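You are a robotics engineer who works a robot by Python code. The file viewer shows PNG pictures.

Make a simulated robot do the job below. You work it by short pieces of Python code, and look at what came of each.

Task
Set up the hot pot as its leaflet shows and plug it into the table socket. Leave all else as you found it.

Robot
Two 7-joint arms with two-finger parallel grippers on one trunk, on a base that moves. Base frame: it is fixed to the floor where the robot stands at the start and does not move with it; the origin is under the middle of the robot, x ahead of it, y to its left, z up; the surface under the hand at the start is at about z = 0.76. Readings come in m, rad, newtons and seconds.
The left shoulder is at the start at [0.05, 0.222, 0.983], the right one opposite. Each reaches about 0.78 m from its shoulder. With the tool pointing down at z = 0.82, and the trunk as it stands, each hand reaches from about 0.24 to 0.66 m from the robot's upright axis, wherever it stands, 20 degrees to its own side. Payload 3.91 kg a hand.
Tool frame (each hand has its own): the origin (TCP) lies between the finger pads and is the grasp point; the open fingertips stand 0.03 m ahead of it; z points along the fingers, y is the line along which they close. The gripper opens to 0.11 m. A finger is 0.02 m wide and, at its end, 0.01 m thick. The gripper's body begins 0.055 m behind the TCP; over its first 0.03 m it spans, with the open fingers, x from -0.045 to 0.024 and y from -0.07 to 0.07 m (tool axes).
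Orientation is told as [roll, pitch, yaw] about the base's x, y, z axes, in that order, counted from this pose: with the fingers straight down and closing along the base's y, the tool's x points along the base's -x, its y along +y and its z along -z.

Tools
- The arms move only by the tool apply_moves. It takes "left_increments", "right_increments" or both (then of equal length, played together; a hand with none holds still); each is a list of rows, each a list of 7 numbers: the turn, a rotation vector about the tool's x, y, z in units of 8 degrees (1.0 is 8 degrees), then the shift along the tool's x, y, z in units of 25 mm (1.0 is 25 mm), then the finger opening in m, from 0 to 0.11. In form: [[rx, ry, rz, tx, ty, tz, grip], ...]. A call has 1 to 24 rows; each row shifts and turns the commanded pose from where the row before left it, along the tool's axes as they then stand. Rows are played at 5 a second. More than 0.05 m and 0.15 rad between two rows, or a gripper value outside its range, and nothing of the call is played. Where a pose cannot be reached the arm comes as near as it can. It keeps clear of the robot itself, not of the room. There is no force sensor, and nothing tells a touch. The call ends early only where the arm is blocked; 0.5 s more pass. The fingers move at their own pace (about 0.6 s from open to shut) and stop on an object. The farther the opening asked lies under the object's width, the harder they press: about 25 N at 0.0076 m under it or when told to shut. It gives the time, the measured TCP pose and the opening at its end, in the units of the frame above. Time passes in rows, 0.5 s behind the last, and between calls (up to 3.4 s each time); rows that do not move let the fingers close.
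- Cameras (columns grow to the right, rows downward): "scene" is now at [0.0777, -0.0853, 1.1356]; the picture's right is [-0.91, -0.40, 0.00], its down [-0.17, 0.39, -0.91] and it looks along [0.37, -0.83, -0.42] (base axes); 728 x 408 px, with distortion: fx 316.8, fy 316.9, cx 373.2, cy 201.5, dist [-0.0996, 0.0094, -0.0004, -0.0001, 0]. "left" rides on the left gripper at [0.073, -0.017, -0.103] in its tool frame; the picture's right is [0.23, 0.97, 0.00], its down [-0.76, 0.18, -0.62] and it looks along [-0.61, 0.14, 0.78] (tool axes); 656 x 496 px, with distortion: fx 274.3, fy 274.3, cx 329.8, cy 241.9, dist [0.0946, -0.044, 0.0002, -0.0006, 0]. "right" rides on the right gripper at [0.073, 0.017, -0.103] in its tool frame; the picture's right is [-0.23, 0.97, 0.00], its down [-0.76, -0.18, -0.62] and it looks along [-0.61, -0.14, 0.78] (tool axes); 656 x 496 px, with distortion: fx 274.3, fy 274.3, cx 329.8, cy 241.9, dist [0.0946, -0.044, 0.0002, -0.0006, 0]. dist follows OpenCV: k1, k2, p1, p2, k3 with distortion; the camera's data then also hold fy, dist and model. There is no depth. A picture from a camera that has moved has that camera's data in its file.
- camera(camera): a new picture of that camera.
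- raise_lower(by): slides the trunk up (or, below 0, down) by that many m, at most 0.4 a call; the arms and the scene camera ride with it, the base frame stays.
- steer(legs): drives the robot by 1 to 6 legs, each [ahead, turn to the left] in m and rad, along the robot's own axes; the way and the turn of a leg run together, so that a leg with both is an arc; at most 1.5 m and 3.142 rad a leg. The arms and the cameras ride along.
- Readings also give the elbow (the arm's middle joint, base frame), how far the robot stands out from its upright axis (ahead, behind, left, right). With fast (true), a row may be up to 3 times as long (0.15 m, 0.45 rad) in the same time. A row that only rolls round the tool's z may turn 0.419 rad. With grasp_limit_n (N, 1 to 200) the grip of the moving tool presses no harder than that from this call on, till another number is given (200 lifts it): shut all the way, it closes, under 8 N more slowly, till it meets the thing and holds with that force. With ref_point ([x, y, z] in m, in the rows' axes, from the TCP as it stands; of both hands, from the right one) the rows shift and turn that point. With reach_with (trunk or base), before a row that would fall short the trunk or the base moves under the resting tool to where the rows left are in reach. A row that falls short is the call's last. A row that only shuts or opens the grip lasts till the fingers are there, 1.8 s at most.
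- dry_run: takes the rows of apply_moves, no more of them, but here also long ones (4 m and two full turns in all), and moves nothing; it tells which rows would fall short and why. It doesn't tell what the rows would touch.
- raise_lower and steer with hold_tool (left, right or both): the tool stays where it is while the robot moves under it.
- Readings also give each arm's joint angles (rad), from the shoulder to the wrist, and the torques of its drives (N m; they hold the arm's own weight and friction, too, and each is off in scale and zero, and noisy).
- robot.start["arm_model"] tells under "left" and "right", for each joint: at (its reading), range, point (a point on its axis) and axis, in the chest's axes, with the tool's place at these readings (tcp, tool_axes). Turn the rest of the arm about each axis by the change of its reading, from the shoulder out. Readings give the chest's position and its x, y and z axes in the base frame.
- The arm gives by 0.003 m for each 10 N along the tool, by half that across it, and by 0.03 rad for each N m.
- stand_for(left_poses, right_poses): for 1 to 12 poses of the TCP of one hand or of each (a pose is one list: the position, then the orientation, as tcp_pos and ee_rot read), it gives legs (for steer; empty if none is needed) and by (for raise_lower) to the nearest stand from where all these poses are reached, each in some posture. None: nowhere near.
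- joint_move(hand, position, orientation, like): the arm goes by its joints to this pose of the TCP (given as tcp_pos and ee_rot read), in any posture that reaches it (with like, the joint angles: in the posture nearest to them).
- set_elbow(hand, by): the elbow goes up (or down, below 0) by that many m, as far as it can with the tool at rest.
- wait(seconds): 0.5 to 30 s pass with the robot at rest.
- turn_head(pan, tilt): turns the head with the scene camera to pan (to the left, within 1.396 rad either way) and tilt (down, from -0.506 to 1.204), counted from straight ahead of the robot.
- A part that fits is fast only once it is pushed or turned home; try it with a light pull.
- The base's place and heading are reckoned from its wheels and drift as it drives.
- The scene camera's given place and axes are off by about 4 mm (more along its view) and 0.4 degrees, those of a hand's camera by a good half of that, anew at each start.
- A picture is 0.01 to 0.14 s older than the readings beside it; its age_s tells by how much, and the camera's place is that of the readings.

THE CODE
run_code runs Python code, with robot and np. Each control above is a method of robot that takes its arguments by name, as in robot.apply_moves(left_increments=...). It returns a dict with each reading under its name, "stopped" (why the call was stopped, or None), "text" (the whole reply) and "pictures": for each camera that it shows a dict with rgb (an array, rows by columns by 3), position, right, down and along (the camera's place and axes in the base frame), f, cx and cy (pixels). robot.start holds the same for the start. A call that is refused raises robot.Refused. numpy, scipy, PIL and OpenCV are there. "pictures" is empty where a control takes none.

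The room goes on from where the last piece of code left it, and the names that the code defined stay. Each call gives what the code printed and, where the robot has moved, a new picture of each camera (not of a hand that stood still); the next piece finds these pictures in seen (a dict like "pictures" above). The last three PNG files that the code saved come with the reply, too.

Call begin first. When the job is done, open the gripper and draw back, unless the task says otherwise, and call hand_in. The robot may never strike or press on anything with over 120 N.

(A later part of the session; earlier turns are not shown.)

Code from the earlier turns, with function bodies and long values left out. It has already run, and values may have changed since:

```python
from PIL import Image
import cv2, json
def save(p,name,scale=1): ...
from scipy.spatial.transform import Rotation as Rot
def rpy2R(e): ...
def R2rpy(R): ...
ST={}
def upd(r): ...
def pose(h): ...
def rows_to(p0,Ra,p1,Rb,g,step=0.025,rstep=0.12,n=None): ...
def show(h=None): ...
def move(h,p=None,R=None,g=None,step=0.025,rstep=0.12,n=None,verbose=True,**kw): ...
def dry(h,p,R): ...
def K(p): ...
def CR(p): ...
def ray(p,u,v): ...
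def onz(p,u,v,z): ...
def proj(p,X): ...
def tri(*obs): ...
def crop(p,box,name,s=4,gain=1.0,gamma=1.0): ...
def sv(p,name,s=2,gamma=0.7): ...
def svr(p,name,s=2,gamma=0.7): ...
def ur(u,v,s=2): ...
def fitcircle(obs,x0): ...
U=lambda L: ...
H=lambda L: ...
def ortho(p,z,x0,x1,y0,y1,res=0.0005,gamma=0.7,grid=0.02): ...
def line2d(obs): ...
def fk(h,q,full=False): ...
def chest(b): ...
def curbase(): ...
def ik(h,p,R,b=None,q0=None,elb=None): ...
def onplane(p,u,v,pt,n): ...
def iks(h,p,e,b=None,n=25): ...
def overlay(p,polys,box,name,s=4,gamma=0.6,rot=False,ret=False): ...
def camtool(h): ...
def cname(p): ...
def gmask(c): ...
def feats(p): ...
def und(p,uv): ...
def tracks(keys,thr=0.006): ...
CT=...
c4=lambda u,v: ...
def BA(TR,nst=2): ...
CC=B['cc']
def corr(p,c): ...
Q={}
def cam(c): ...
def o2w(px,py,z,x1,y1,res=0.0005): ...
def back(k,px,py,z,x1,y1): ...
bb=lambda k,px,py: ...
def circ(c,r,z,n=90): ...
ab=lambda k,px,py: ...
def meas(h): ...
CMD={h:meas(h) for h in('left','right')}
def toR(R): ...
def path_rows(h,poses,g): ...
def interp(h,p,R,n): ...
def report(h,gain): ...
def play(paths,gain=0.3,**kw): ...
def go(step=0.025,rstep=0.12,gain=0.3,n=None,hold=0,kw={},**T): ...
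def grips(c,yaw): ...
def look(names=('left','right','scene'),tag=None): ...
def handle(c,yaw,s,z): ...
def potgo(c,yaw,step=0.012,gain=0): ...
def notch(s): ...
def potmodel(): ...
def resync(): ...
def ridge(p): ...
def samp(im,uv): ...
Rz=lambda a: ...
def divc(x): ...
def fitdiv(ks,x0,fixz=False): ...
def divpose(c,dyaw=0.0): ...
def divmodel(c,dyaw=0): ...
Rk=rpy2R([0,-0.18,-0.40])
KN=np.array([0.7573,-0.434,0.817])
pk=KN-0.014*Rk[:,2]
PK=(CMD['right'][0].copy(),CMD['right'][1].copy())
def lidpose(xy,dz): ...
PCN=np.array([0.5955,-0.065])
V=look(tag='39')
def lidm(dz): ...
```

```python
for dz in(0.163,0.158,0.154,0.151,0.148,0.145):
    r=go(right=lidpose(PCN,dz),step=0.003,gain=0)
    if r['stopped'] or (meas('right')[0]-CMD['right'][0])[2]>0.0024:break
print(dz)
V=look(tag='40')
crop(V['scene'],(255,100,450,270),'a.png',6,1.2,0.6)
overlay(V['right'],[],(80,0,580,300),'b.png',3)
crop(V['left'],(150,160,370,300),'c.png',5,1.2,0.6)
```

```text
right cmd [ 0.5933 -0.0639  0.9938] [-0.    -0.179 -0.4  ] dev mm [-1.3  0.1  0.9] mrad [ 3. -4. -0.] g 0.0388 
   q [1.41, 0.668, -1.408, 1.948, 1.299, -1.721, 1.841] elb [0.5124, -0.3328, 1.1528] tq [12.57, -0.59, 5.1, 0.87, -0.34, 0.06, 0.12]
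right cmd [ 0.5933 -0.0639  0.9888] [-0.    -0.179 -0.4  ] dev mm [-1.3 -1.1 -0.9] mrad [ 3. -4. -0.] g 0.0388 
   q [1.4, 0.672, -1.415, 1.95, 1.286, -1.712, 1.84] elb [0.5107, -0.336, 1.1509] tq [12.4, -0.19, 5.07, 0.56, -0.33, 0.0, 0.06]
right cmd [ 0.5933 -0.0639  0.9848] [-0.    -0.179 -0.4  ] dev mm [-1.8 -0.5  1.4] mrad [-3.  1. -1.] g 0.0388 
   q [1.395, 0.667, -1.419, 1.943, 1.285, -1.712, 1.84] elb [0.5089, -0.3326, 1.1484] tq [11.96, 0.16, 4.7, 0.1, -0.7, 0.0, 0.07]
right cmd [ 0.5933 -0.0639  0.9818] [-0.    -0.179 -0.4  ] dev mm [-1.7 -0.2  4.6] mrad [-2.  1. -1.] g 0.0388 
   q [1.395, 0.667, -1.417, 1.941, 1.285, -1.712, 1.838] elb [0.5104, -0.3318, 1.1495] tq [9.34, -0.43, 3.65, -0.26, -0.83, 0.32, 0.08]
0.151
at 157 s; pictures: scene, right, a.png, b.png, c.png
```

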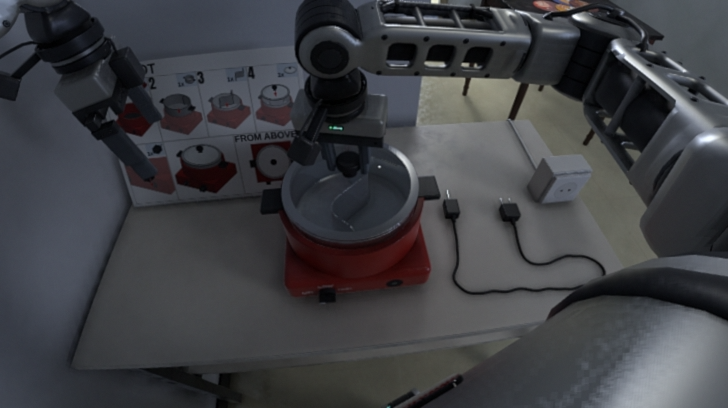

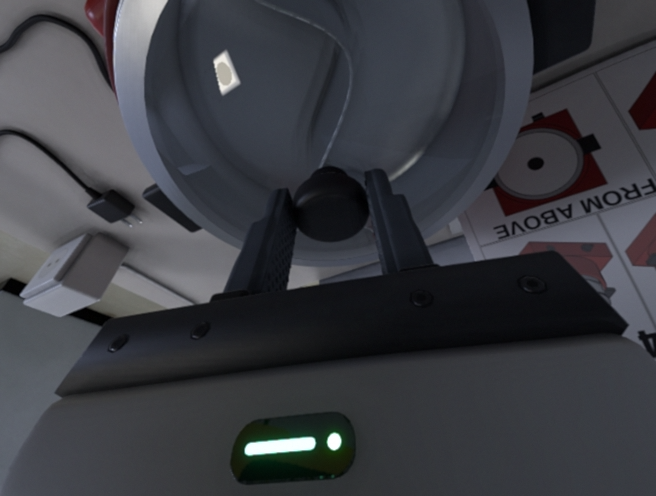

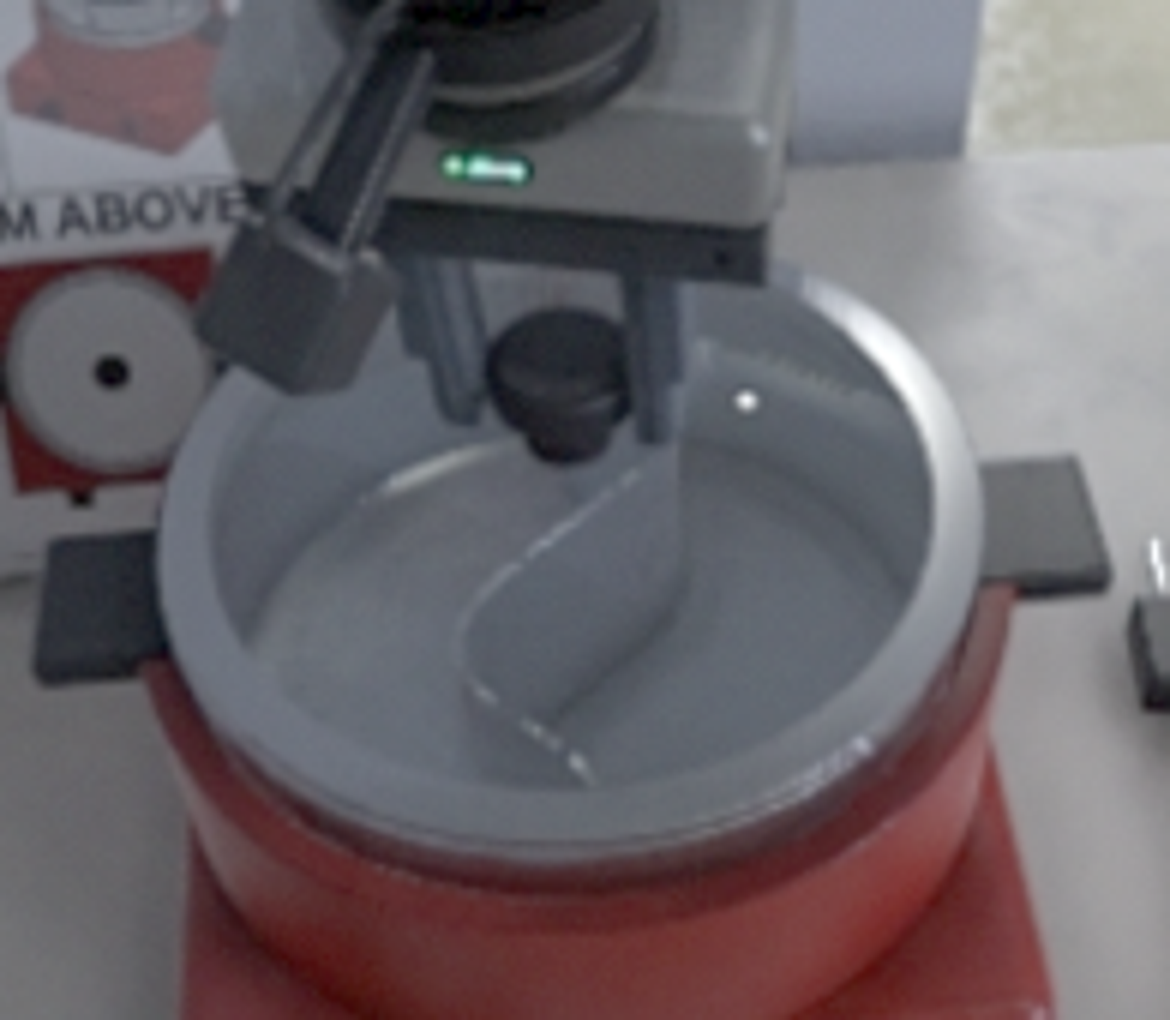

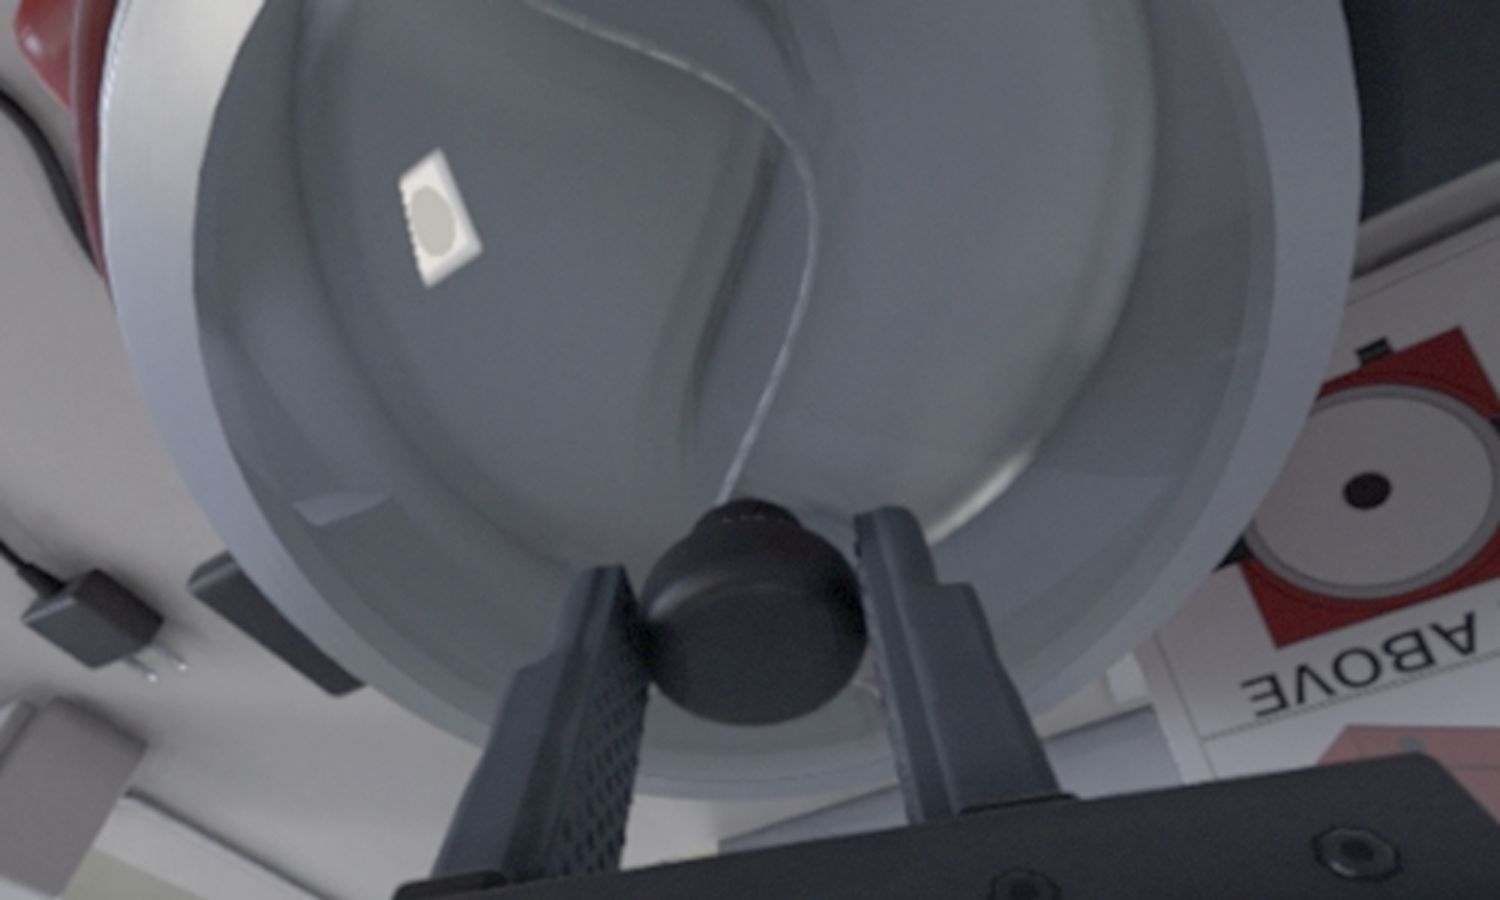

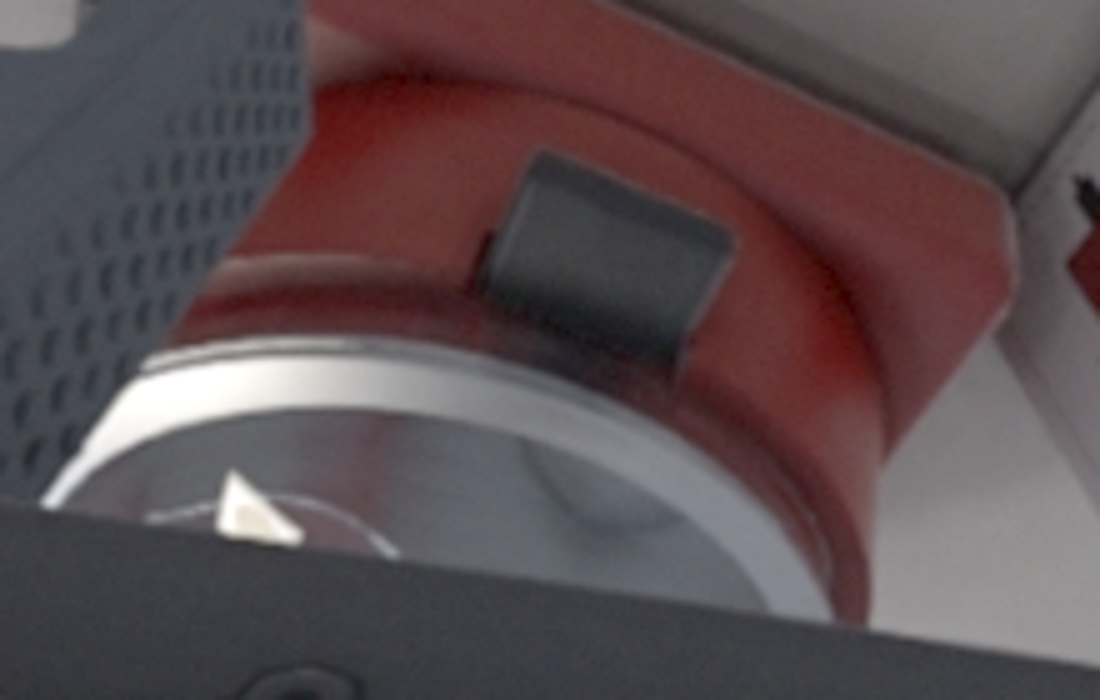

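```python
r=go(right=lidpose(PCN+[-0.0005,0],0.1545),step=0.003,gain=0)
r=go(right=(None,None,0.065),hold=3,gain=0)
r=go(right=(CMD['right'][0]+[0,0,0.07],),step=0.015)
V=look(('right',),'41')
for p,e in[([0.55,-0.25,1.04],[0,-0.3,0.6]),([0.48,-0.24,0.93],[0,-0.5,0.9])]:print(ik('right',p,e))
r=go(right=([0.60,-0.33,1.04],[0,0,-0.138],0.08))
V=look(tag='42');svr(V['right'],'a.png')
crop(V['scene'],(255,120,450,310),'b.png',6,1.2,0.6)
```

```text
right cmd [ 0.5928 -0.0639  0.9853] [-0.    -0.179 -0.4  ] dev mm [-1.2 -0.3  0.9] mrad [-3.  0. -1.] g 0.0388 
   q [1.395, 0.667, -1.417, 1.943, 1.285, -1.714, 1.84] elb [0.5104, -0.3318, 1.1495] tq [12.75, 0.93, 5.31, 0.19, -0.67, -0.01, 0.05]
right cmd [ 0.5928 -0.0639  0.9853] [-0.    -0.179 -0.4  ] dev mm [ 0.4 -0.3  0.3] mrad [-2.  0. -1.] g 0.0652 
   q [1.393, 0.667, -1.417, 1.941, 1.283, -1.712, 1.838] elb [0.5104, -0.3318, 1.1495] tq [11.1, -0.66, 4.55, 0.52, -0.12, 0.1, 0.06]
right cmd [ 0.5928 -0.0639  1.0553] [-0.    -0.179 -0.4  ] dev mm [-2.  -0.5 -0.2] mrad [-3.  1. -1.] g 0.0652 
   q [1.562, 0.661, -1.4, 1.932, 1.45, -1.782, 1.843] elb [0.5124, -0.3333, 1.1916] tq [11.35, -0.54, 4.65, -0.25, -0.01, 0.01, 0.05]
{'q': array([ 1.53,  1.55, -1.42,  2.3 ,  1.54, -1.37,  0.36]), 'err': 0.0, 'rerr': 0.0, 'elb': array([ 0.321, -0.504,  1.196]), 'wr': array([ 0.504, -0.282,  1.222])}
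{'q': array([ 1.22,  1.79, -1.73,  2.47,  1.17, -0.7 ,  0.06]), 'err': 0.0, 'rerr': 0.0, 'elb': array([ 0.252, -0.515,  1.207]), 'wr': array([ 0.423, -0.311,  1.097])}
right cmd [ 0.6  -0.33  1.04] [ 0.     0.    -0.138] dev mm [-0.9 -0.1  0.3] mrad [ 1. -3.  3.] g 0.0801 
   q [1.405, 1.412, -1.258, 1.868, 1.588, -1.717, 0.787] elb [0.3612, -0.4903, 1.187] tq [6.73, 0.91, 4.44, 0.42, 0.01, 0.17, 0.14]
at 163 s; pictures: scene, right, a.png, b.png
```

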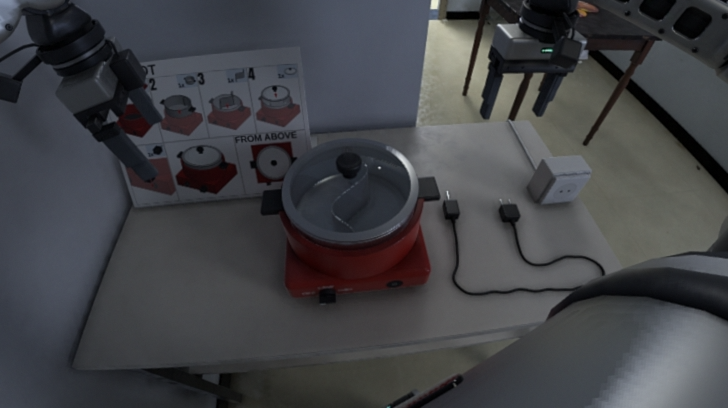

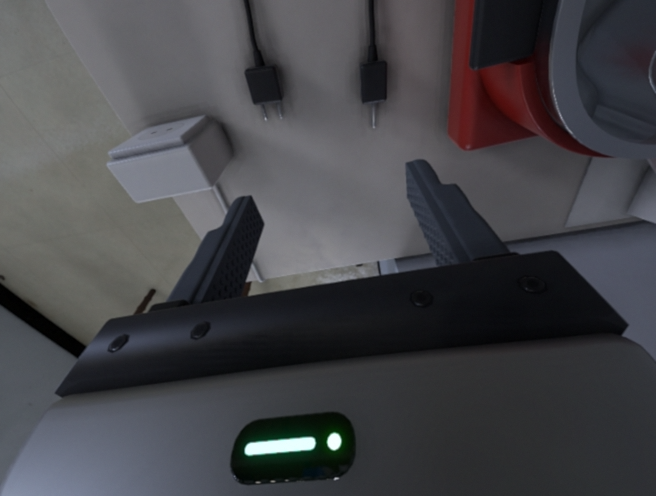

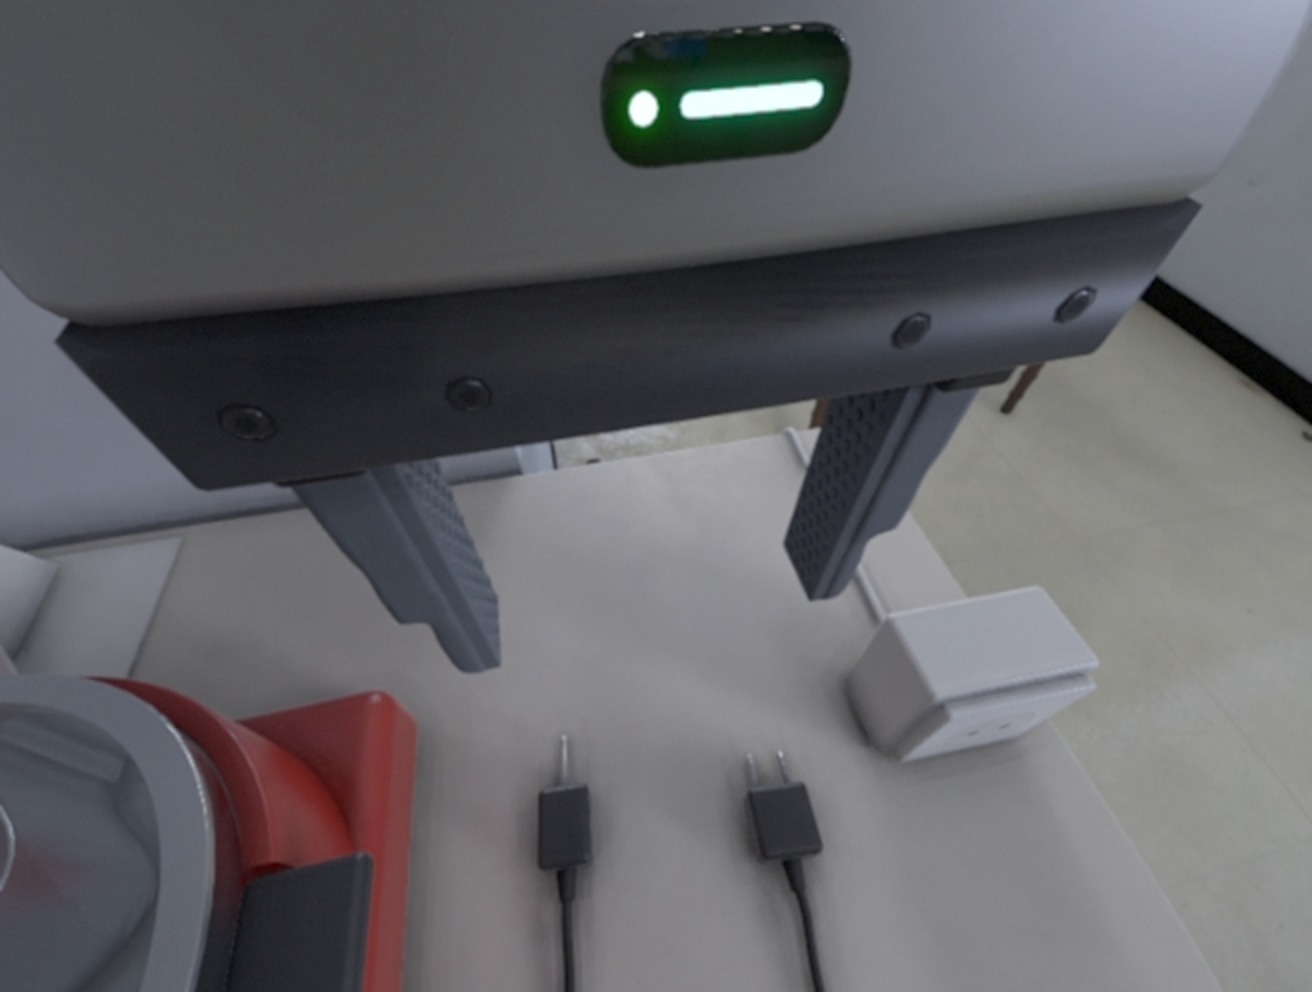

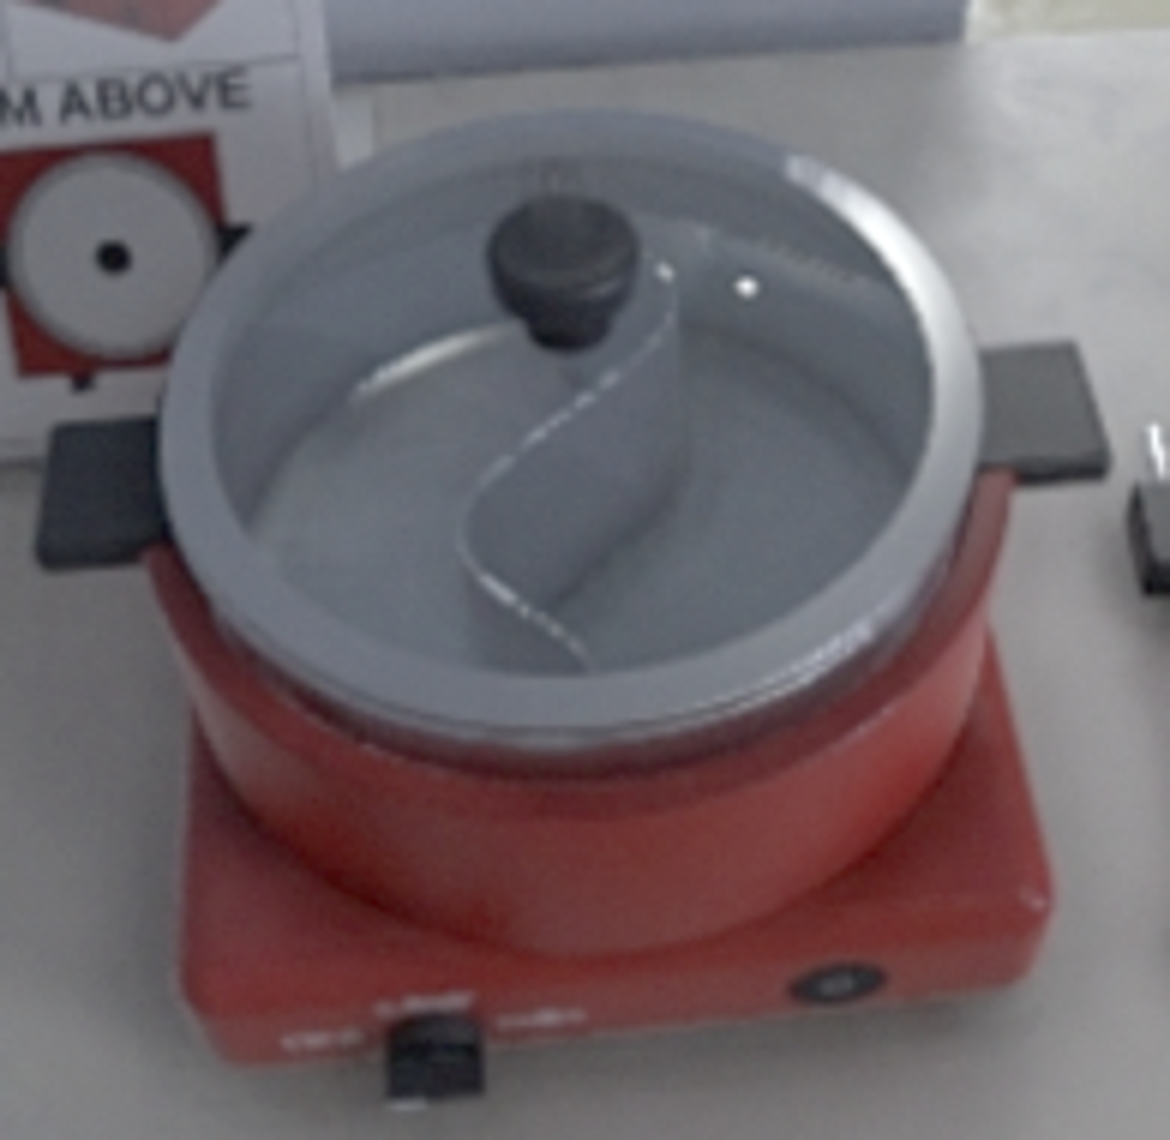

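```python
r=upd(robot.steer(legs=[[-0.14,0],[0,-0.30]]));print(r['stopped'],ST['robot x, y, heading'],ST['chest position'],ST['stands out']);show();resync()
upd(robot.turn_head(pan=-0.35,tilt=0.85))
V=look(tag='43');sv(V['scene'],'a.png')
YW=-0.138
for p,e in[([0.60,-0.285,0.795],[0,-0.4,YW]),([0.40,-0.10,0.815],[0,-0.4,YW]),([0.38,-0.11,0.85],[0,-0.7,YW]),([0.51,-0.52,0.825],[0,-0.4,YW])]:print(ik('right',p,e))
```

```text
None [0.0078, -0.034, -0.103] [0.0085, -0.0358, 1.1919] [0.597, 0.293, 0.394, 0.574]
left [0.5415 0.0162 1.0599] [-1.000e-03 -9.800e-02 -1.747e+00] g 0.1098 q [1.656, 0.438, -1.518, 1.299, 1.693, -1.609, -0.777] elb [0.3656, 0.2597, 1.2179]
right [ 0.3466 -0.4771  1.0395] [ 0.002 -0.003 -0.439] g 0.0801 q [1.403, 1.412, -1.258, 1.873, 1.588, -1.716, 0.798] elb [0.074, -0.5588, 1.1879]
{'q': array([ 1.12,  0.4 , -1.51,  0.95,  1.  , -0.93,  0.76]), 'err': 0.0, 'rerr': 0.0, 'elb': array([ 0.279, -0.384,  1.07 ]), 'wr': array([ 0.527, -0.275,  0.97 ])}
{'q': array([ 0.95,  0.35, -1.59,  1.81,  0.55, -1.48,  1.56]), 'err': 0.0, 'rerr': 0.0, 'elb': array([ 0.258, -0.368,  1.025]), 'wr': array([ 0.327, -0.09 ,  0.99 ])}
{'q': array([ 0.91,  0.4 , -1.67,  2.03,  0.17, -1.64,  1.7 ]), 'err': 0.0, 'rerr': 0.0, 'elb': array([ 0.246, -0.381,  1.017]), 'wr': array([ 0.259, -0.093,  0.995])}
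{'q': array([ 1.04,  0.99, -1.4 ,  1.18,  1.28, -0.83,  0.29]), 'err': 0.0, 'rerr': 0.0, 'elb': array([ 0.167, -0.514,  1.104]), 'wr': array([ 0.437, -0.51 ,  1.   ])}
at 167 s; pictures: scene, right, left, a.png
```

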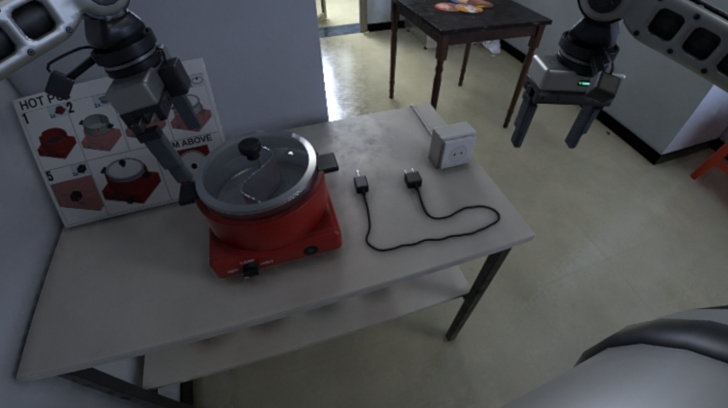

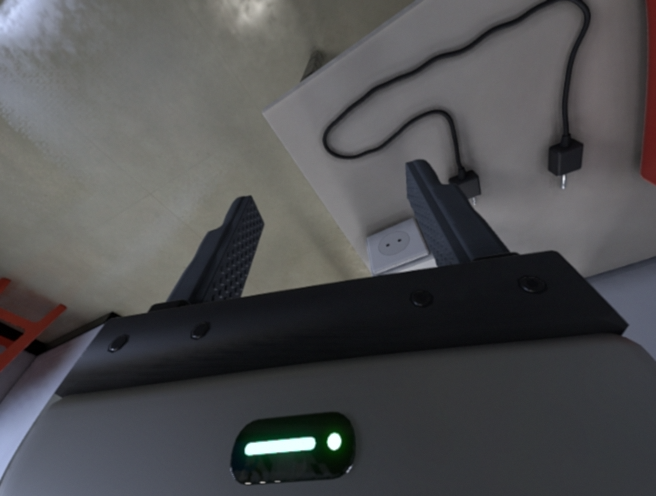

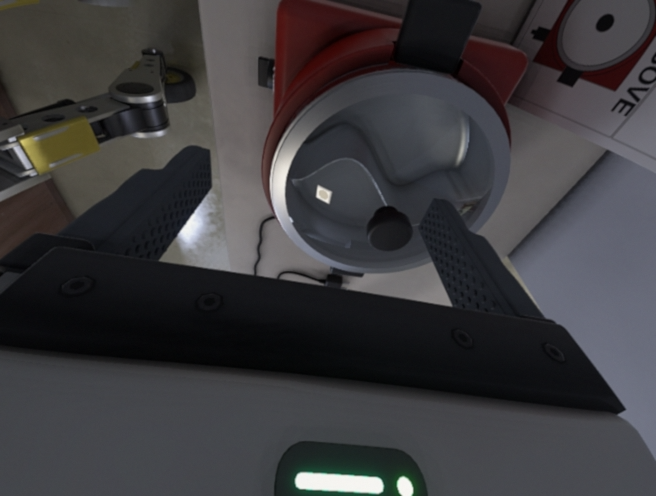

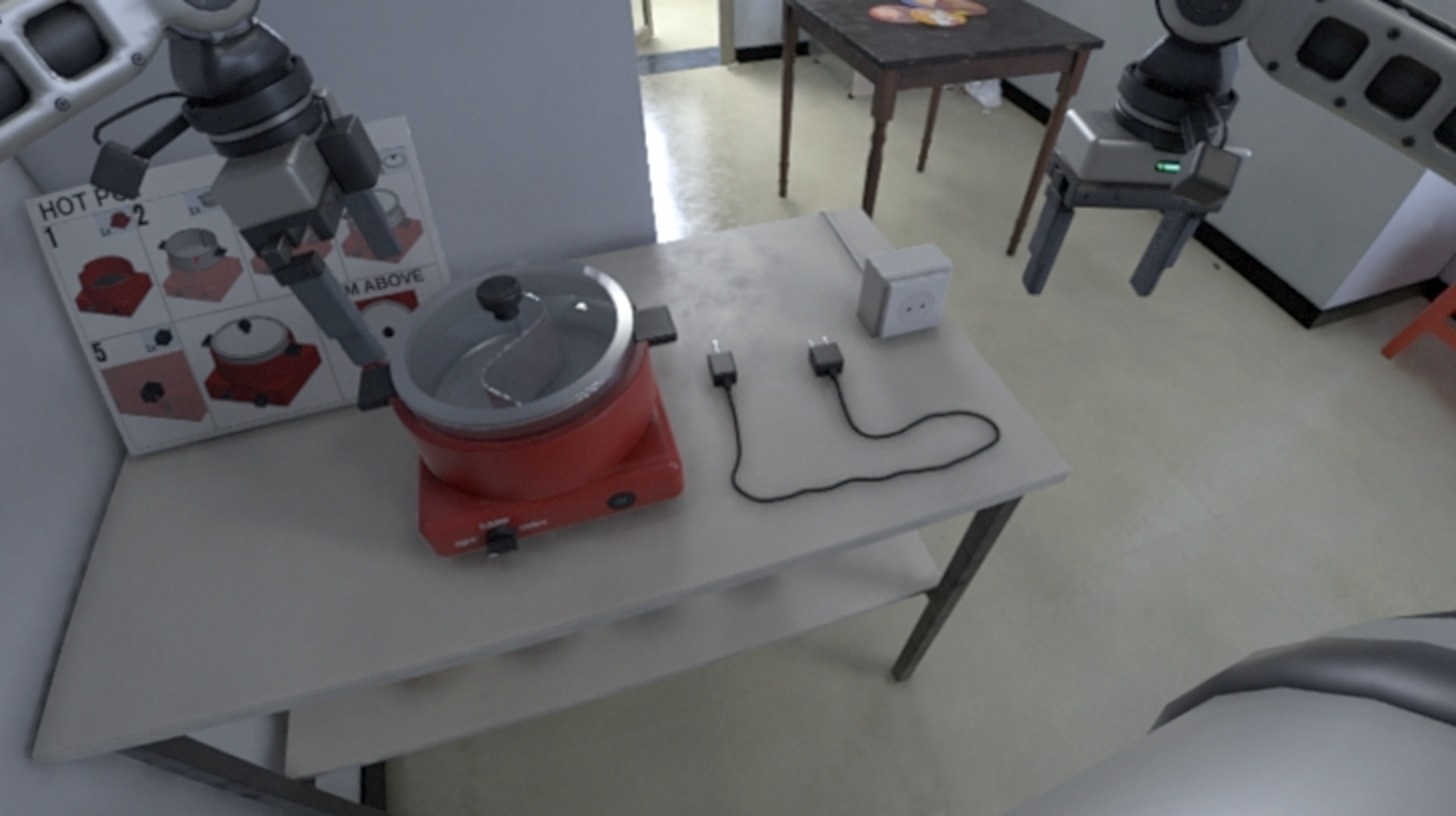

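```python
def HE(h):
    cc=CC[h];return CT[h][0]+CT[h][1]@cc[:3]*1e-3, CT[h][1]@Rot.from_rotvec(cc[3:]*1e-3).as_matrix()
def cam2(h,free=True,n=3):
    ps=[robot.camera(camera=h)['pictures'][h] for i in range(n)];p=ps[-1]
    Rc=Rot.from_matrix(CR(p)).as_matrix();Rt=Rc@CT[h][1].T;tt=np.array(p['position'])-Rt@CT[h][0]
    m=meas(h);ts=[tt,m[0],m[0]];Rs=[Rt,m[1],m[1]]
    if free: ts+=[CMD[h][0]]*2;Rs+=[CMD[h][1]]
    t=np.mean(ts,0);R=Rot.from_matrix(np.array(Rs)).mean().as_matrix();a,Ra=HE(h)
    q=dict(p);q['rgb']=np.mean([x['rgb'] for x in ps],0).astype(np.uint8);q['position']=t+R@a;q['right'],q['down'],q['along']=(R@Ra).T;q['tool']=(t,R);q['cam']=h;return q
def zoom(p,X,half=20,s=10,polys=(),gamma=0.6,auto=True,rot=False):
    u,v=np.round(proj(p,X)[0]).astype(int);h,w=p['rgb'].shape[:2];u=int(np.clip(u,half,w-half));v=int(np.clip(v,half,h-half))
    box=(u-half,v-half,u+half,v+half);q=dict(p)
    if auto:
        c=p['rgb'][box[1]:box[3],box[0]:box[2]].astype(float);q['rgb']=np.clip(p['rgb']*(240/np.percentile(c,99.5)),0,255)
    im=overlay(q,polys,box,'',s,gamma,ret=True).copy();cv2.putText(im,f'{box[0]},{box[1]}',(3,12),0,0.45,(255,255,0),1);return im
def zp(box0,x,y,s=10): return (box0[0]+(x+0.5)/s-0.5,box0[1]+(y+0.5)/s-0.5)
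IN=np.array([0.470,-0.109,0.793])
r=go(left=([0.50,0.17,1.06],[0,-0.1,-1.45]),right=([0.38,-0.20,0.93],[0,-0.4,YW],0.08))
ks=[]
for i,(p,e) in enumerate([([0.40,-0.19,0.86],[0,-0.7,0.55]),([0.405,-0.105,0.835],[0,-0.6,YW]),([0.40,-0.05,0.86],[0,-0.6,-0.7]),([0.40,-0.105,0.90],[0,-0.3,YW])]):
    r=go(right=(p,e));Q[f'I{i}']=cam2('right');ks.append(f'I{i}')
Image.fromarray(np.hstack([zoom(Q[k],IN,22,8) for k in ks])).save('a.png');svr(Q['I1'],'b.png')
```

```text
left cmd [0.5  0.17 1.06] [ 0.   -0.1  -1.45] dev mm [-0.8 -0.   0.1] mrad [ 3. -2. -2.] g 0.1098 
   q [1.663, 0.937, -1.489, 1.674, 1.696, -1.639, -0.602] elb [0.2915, 0.3886, 1.2042] tq [12.21, -0.33, 4.95, 0.06, 0.05, 0.14, 0.03]
right cmd [ 0.38 -0.2   0.93] [ 0.    -0.4   -0.138] dev mm [-0.9 -1.3 -1.2] mrad [-0.  0. -3.] g 0.0801 
   q [1.196, 0.744, -1.492, 2.238, 0.846, -1.58, 1.511] elb [0.234, -0.4707, 1.1013] tq [8.76, 0.05, 4.28, 1.79, -0.42, 0.25, 0.11]
right cmd [ 0.4  -0.19  0.86] [ 0.   -0.7   0.55] dev mm [-1.3 -0.4  0.1] mrad [-3. -1. -0.] g 0.0801 
   q [1.073, 0.934, -1.693, 2.149, 0.447, -0.815, 0.949] elb [0.1815, -0.5039, 1.0899] tq [7.91, 1.62, 3.93, 2.33, -0.49, 0.46, 0.15]
right cmd [ 0.405 -0.105  0.835] [-0.    -0.6   -0.138] dev mm [ 0.4 -1.1 -0.3] mrad [-3.  1. -7.] g 0.0801 
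   q [0.89, 0.37, -1.553, 1.916, 0.297, -1.58, 1.583] elb [0.2474, -0.3737, 1.0054] tq [9.33, -2.42, 3.52, 2.92, -0.69, 0.01, 0.1]
right cmd [ 0.4  -0.05  0.86] [ 0.  -0.6 -0.7] dev mm [-0.   0.   0.6] mrad [2. 3. 3.] g 0.0801 
   q [0.829, -0.01, -1.414, 1.625, 0.269, -1.998, 1.941] elb [0.259, -0.2586, 0.9863] tq [9.02, -4.62, 2.96, 3.13, -0.56, -0.02, 0.06]
right cmd [ 0.4   -0.105  0.9  ] [ 0.    -0.3   -0.138] dev mm [0.7 1.  1. ] mrad [ 6. -1.  7.] g 0.0801 
   q [0.916, 0.335, -1.237, 1.939, 0.705, -1.792, 1.375] elb [0.2555, -0.3665, 1.0122] tq [10.39, -2.4, 3.86, 2.45, -0.19, 0.16, 0.07]
at 176 s; pictures: scene, right, left, a.png, b.png
```

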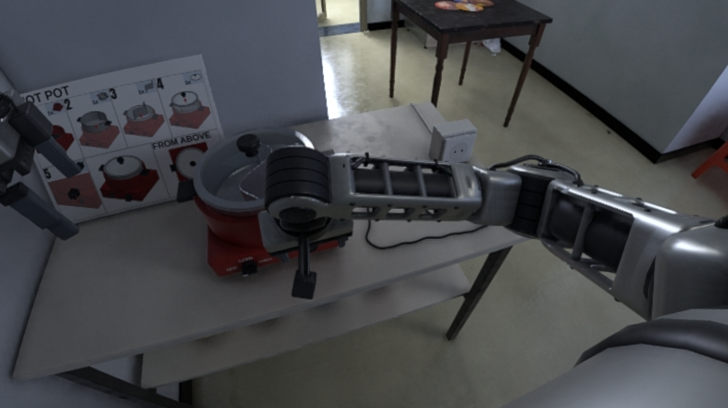

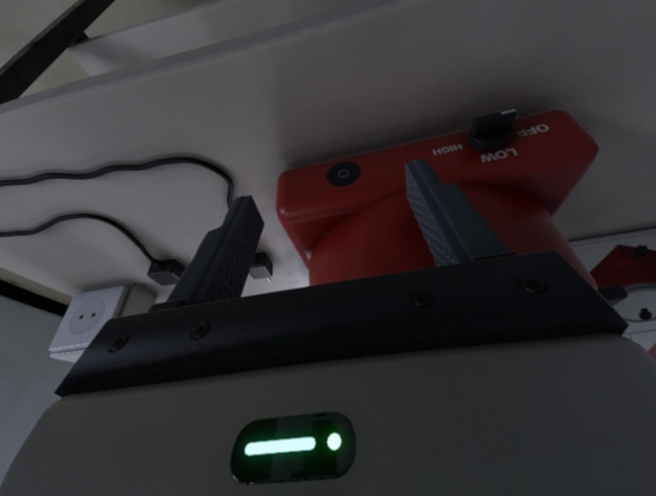

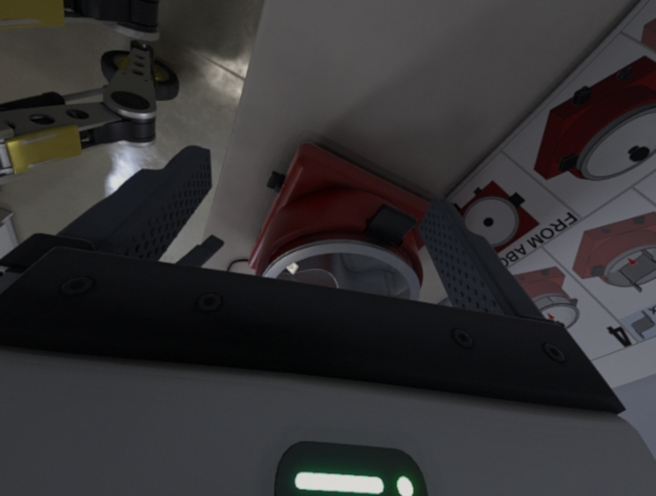

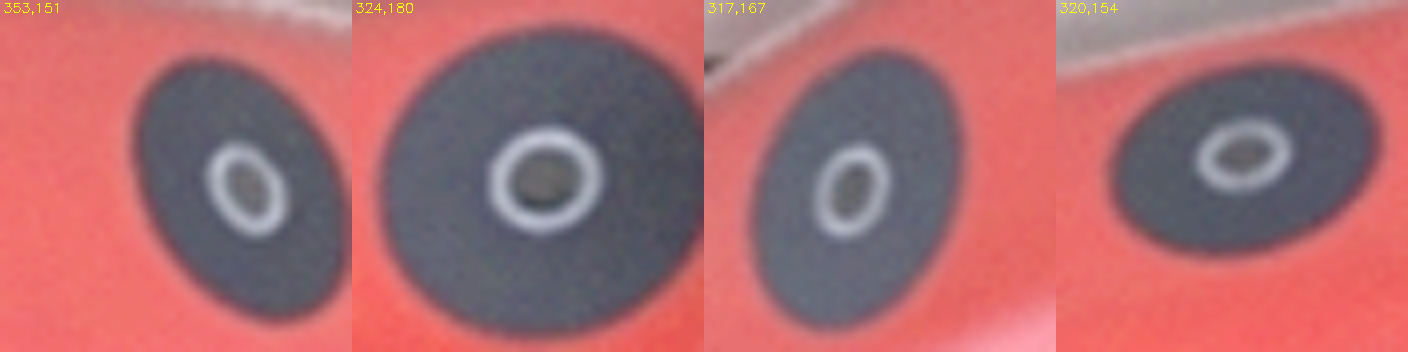

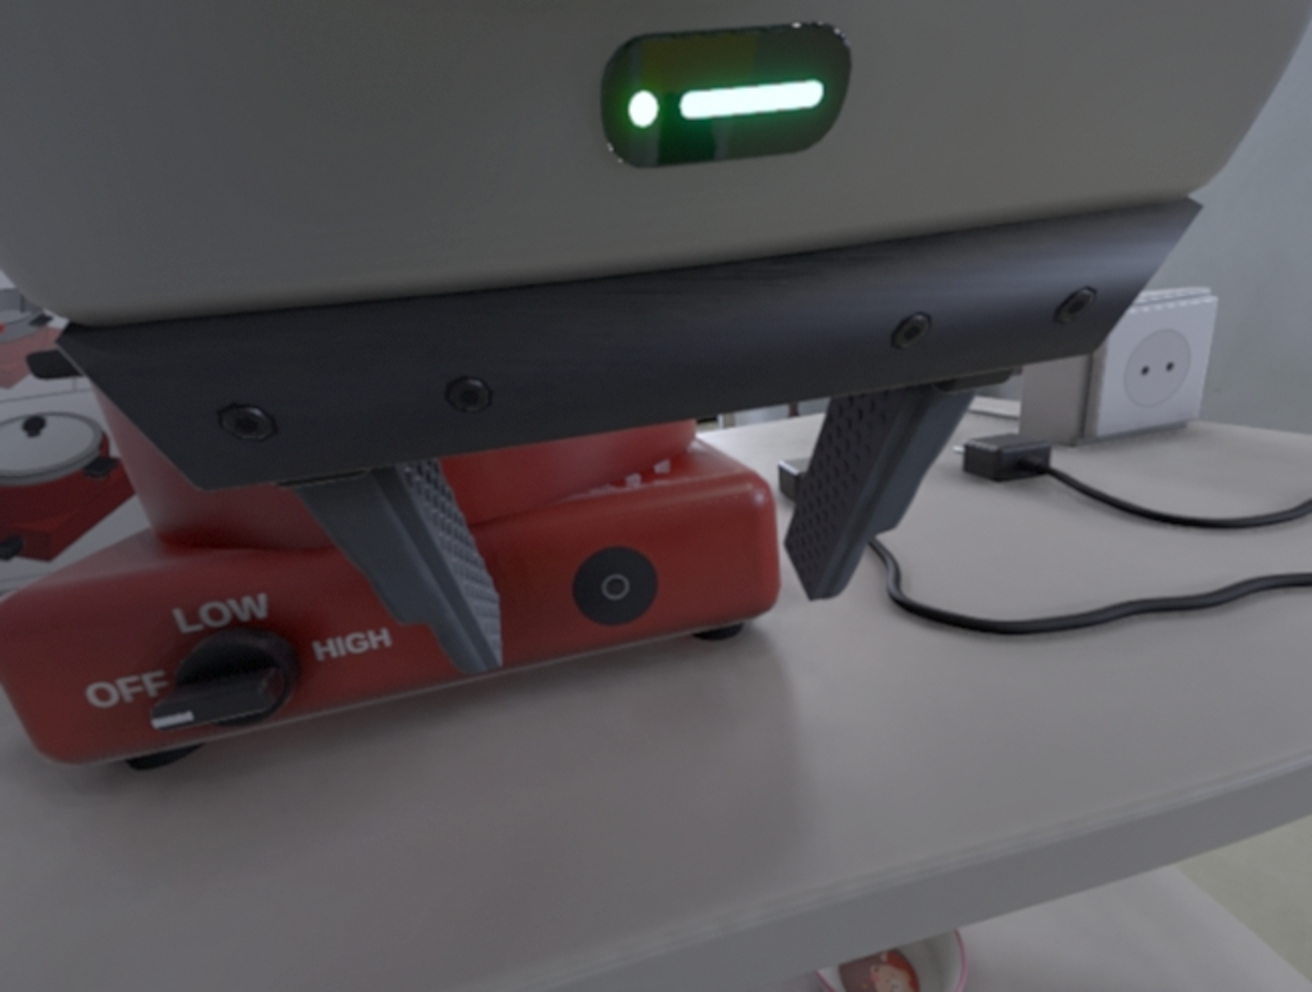

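```python
obs=[(Q['I0'],*zp((353,151),247,190,8)),(Q['I1'],*zp((324,180),545.5-352,180,8)),(Q['I2'],*zp((317,167),852.5-704,191,8)),(Q['I3'],*zp((320,154),1244-1056,155,8))]
IN,e=tri(*obs);print(IN,e)
r=go(right=([0.44,-0.26,0.93],[0,-0.3,YW]))
ks=[]
for i,(p,e) in enumerate([([0.58,-0.29,0.88],[0,-0.15,YW]),([0.585,-0.32,0.85],[0,-0.35,0.9]),([0.55,-0.385,0.87],[0,-0.15,YW]),([0.55,-0.37,0.85],[0,-0.3,-0.9])]):
    r=go(right=(p,e));Q[f'C{i}']=cam2('right');ks.append(f'C{i}')
CA=np.array([0.612,-0.288,0.775]);CB=np.array([0.565,-0.395,0.775])
Image.fromarray(np.vstack([np.hstack([zoom(Q[k],CA,60,5) for k in ks[:2]]),np.hstack([zoom(Q[k],CB,60,5) for k in ks[2:]])])).save('a.png')
Image.fromarray(np.vstack([np.hstack([zoom(Q[k],CB,60,5) for k in ks[:2]]),np.hstack([zoom(Q[k],CA,60,5) for k in ks[2:]])])).save('b.png')
```

```text
[ 0.46292852 -0.1064639   0.79730855] [0.2, 0.3, 0.1, 0.2]
right cmd [ 0.44 -0.26  0.93] [ 0.    -0.3   -0.138] dev mm [0.3 0.3 0.8] mrad [ 4. -3.  0.] g 0.0801 
   q [0.937, 0.764, -1.044, 1.977, 0.916, -1.637, 1.049] elb [0.2025, -0.4739, 1.0602] tq [10.13, 1.04, 3.9, 2.03, -0.29, 0.14, 0.15]
right cmd [ 0.58 -0.29  0.88] [ 0.    -0.15  -0.138] dev mm [ 0.  -0.4 -1.1] mrad [1. 0. 1.] g 0.0801 
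   q [1.115, 0.396, -1.079, 1.023, 0.981, -1.466, 0.557] elb [0.2792, -0.3839, 1.0697] tq [14.51, -0.15, 3.61, 2.24, -0.01, 0.22, 0.11]
right cmd [ 0.585 -0.32   0.85 ] [-0.   -0.35  0.9 ] dev mm [ 0.1  0.2 -0. ] mrad [-2.  2.  1.] g 0.0801 
   q [1.042, 0.492, -1.004, 0.911, 1.265, -1.244, -0.745] elb [0.26, -0.4113, 1.0569] tq [13.31, 1.52, 3.28, 2.72, 0.19, 0.46, 0.13]
right cmd [ 0.55  -0.385  0.87 ] [ 0.    -0.15  -0.138] dev mm [-0.3 -0.2 -0.4] mrad [-4. -4. -7.] g 0.0801 
   q [1.047, 0.635, -1.037, 1.14, 1.044, -1.433, 0.442] elb [0.2417, -0.4447, 1.0667] tq [13.53, 1.79, 3.68, 2.23, -0.01, 0.14, 0.02]
right cmd [ 0.55 -0.37  0.85] [ 0.  -0.3 -0.9] dev mm [-0.3  1.6  0.7] mrad [ 2. -5. -2.] g 0.0801 
   q [0.977, 0.55, -1.038, 1.196, 0.749, -1.475, 1.333] elb [0.2408, -0.4226, 1.0487] tq [12.83, 1.85, 3.63, 2.32, -0.28, 0.22, 0.06]
at 187 s; pictures: scene, right, a.png, b.png
```

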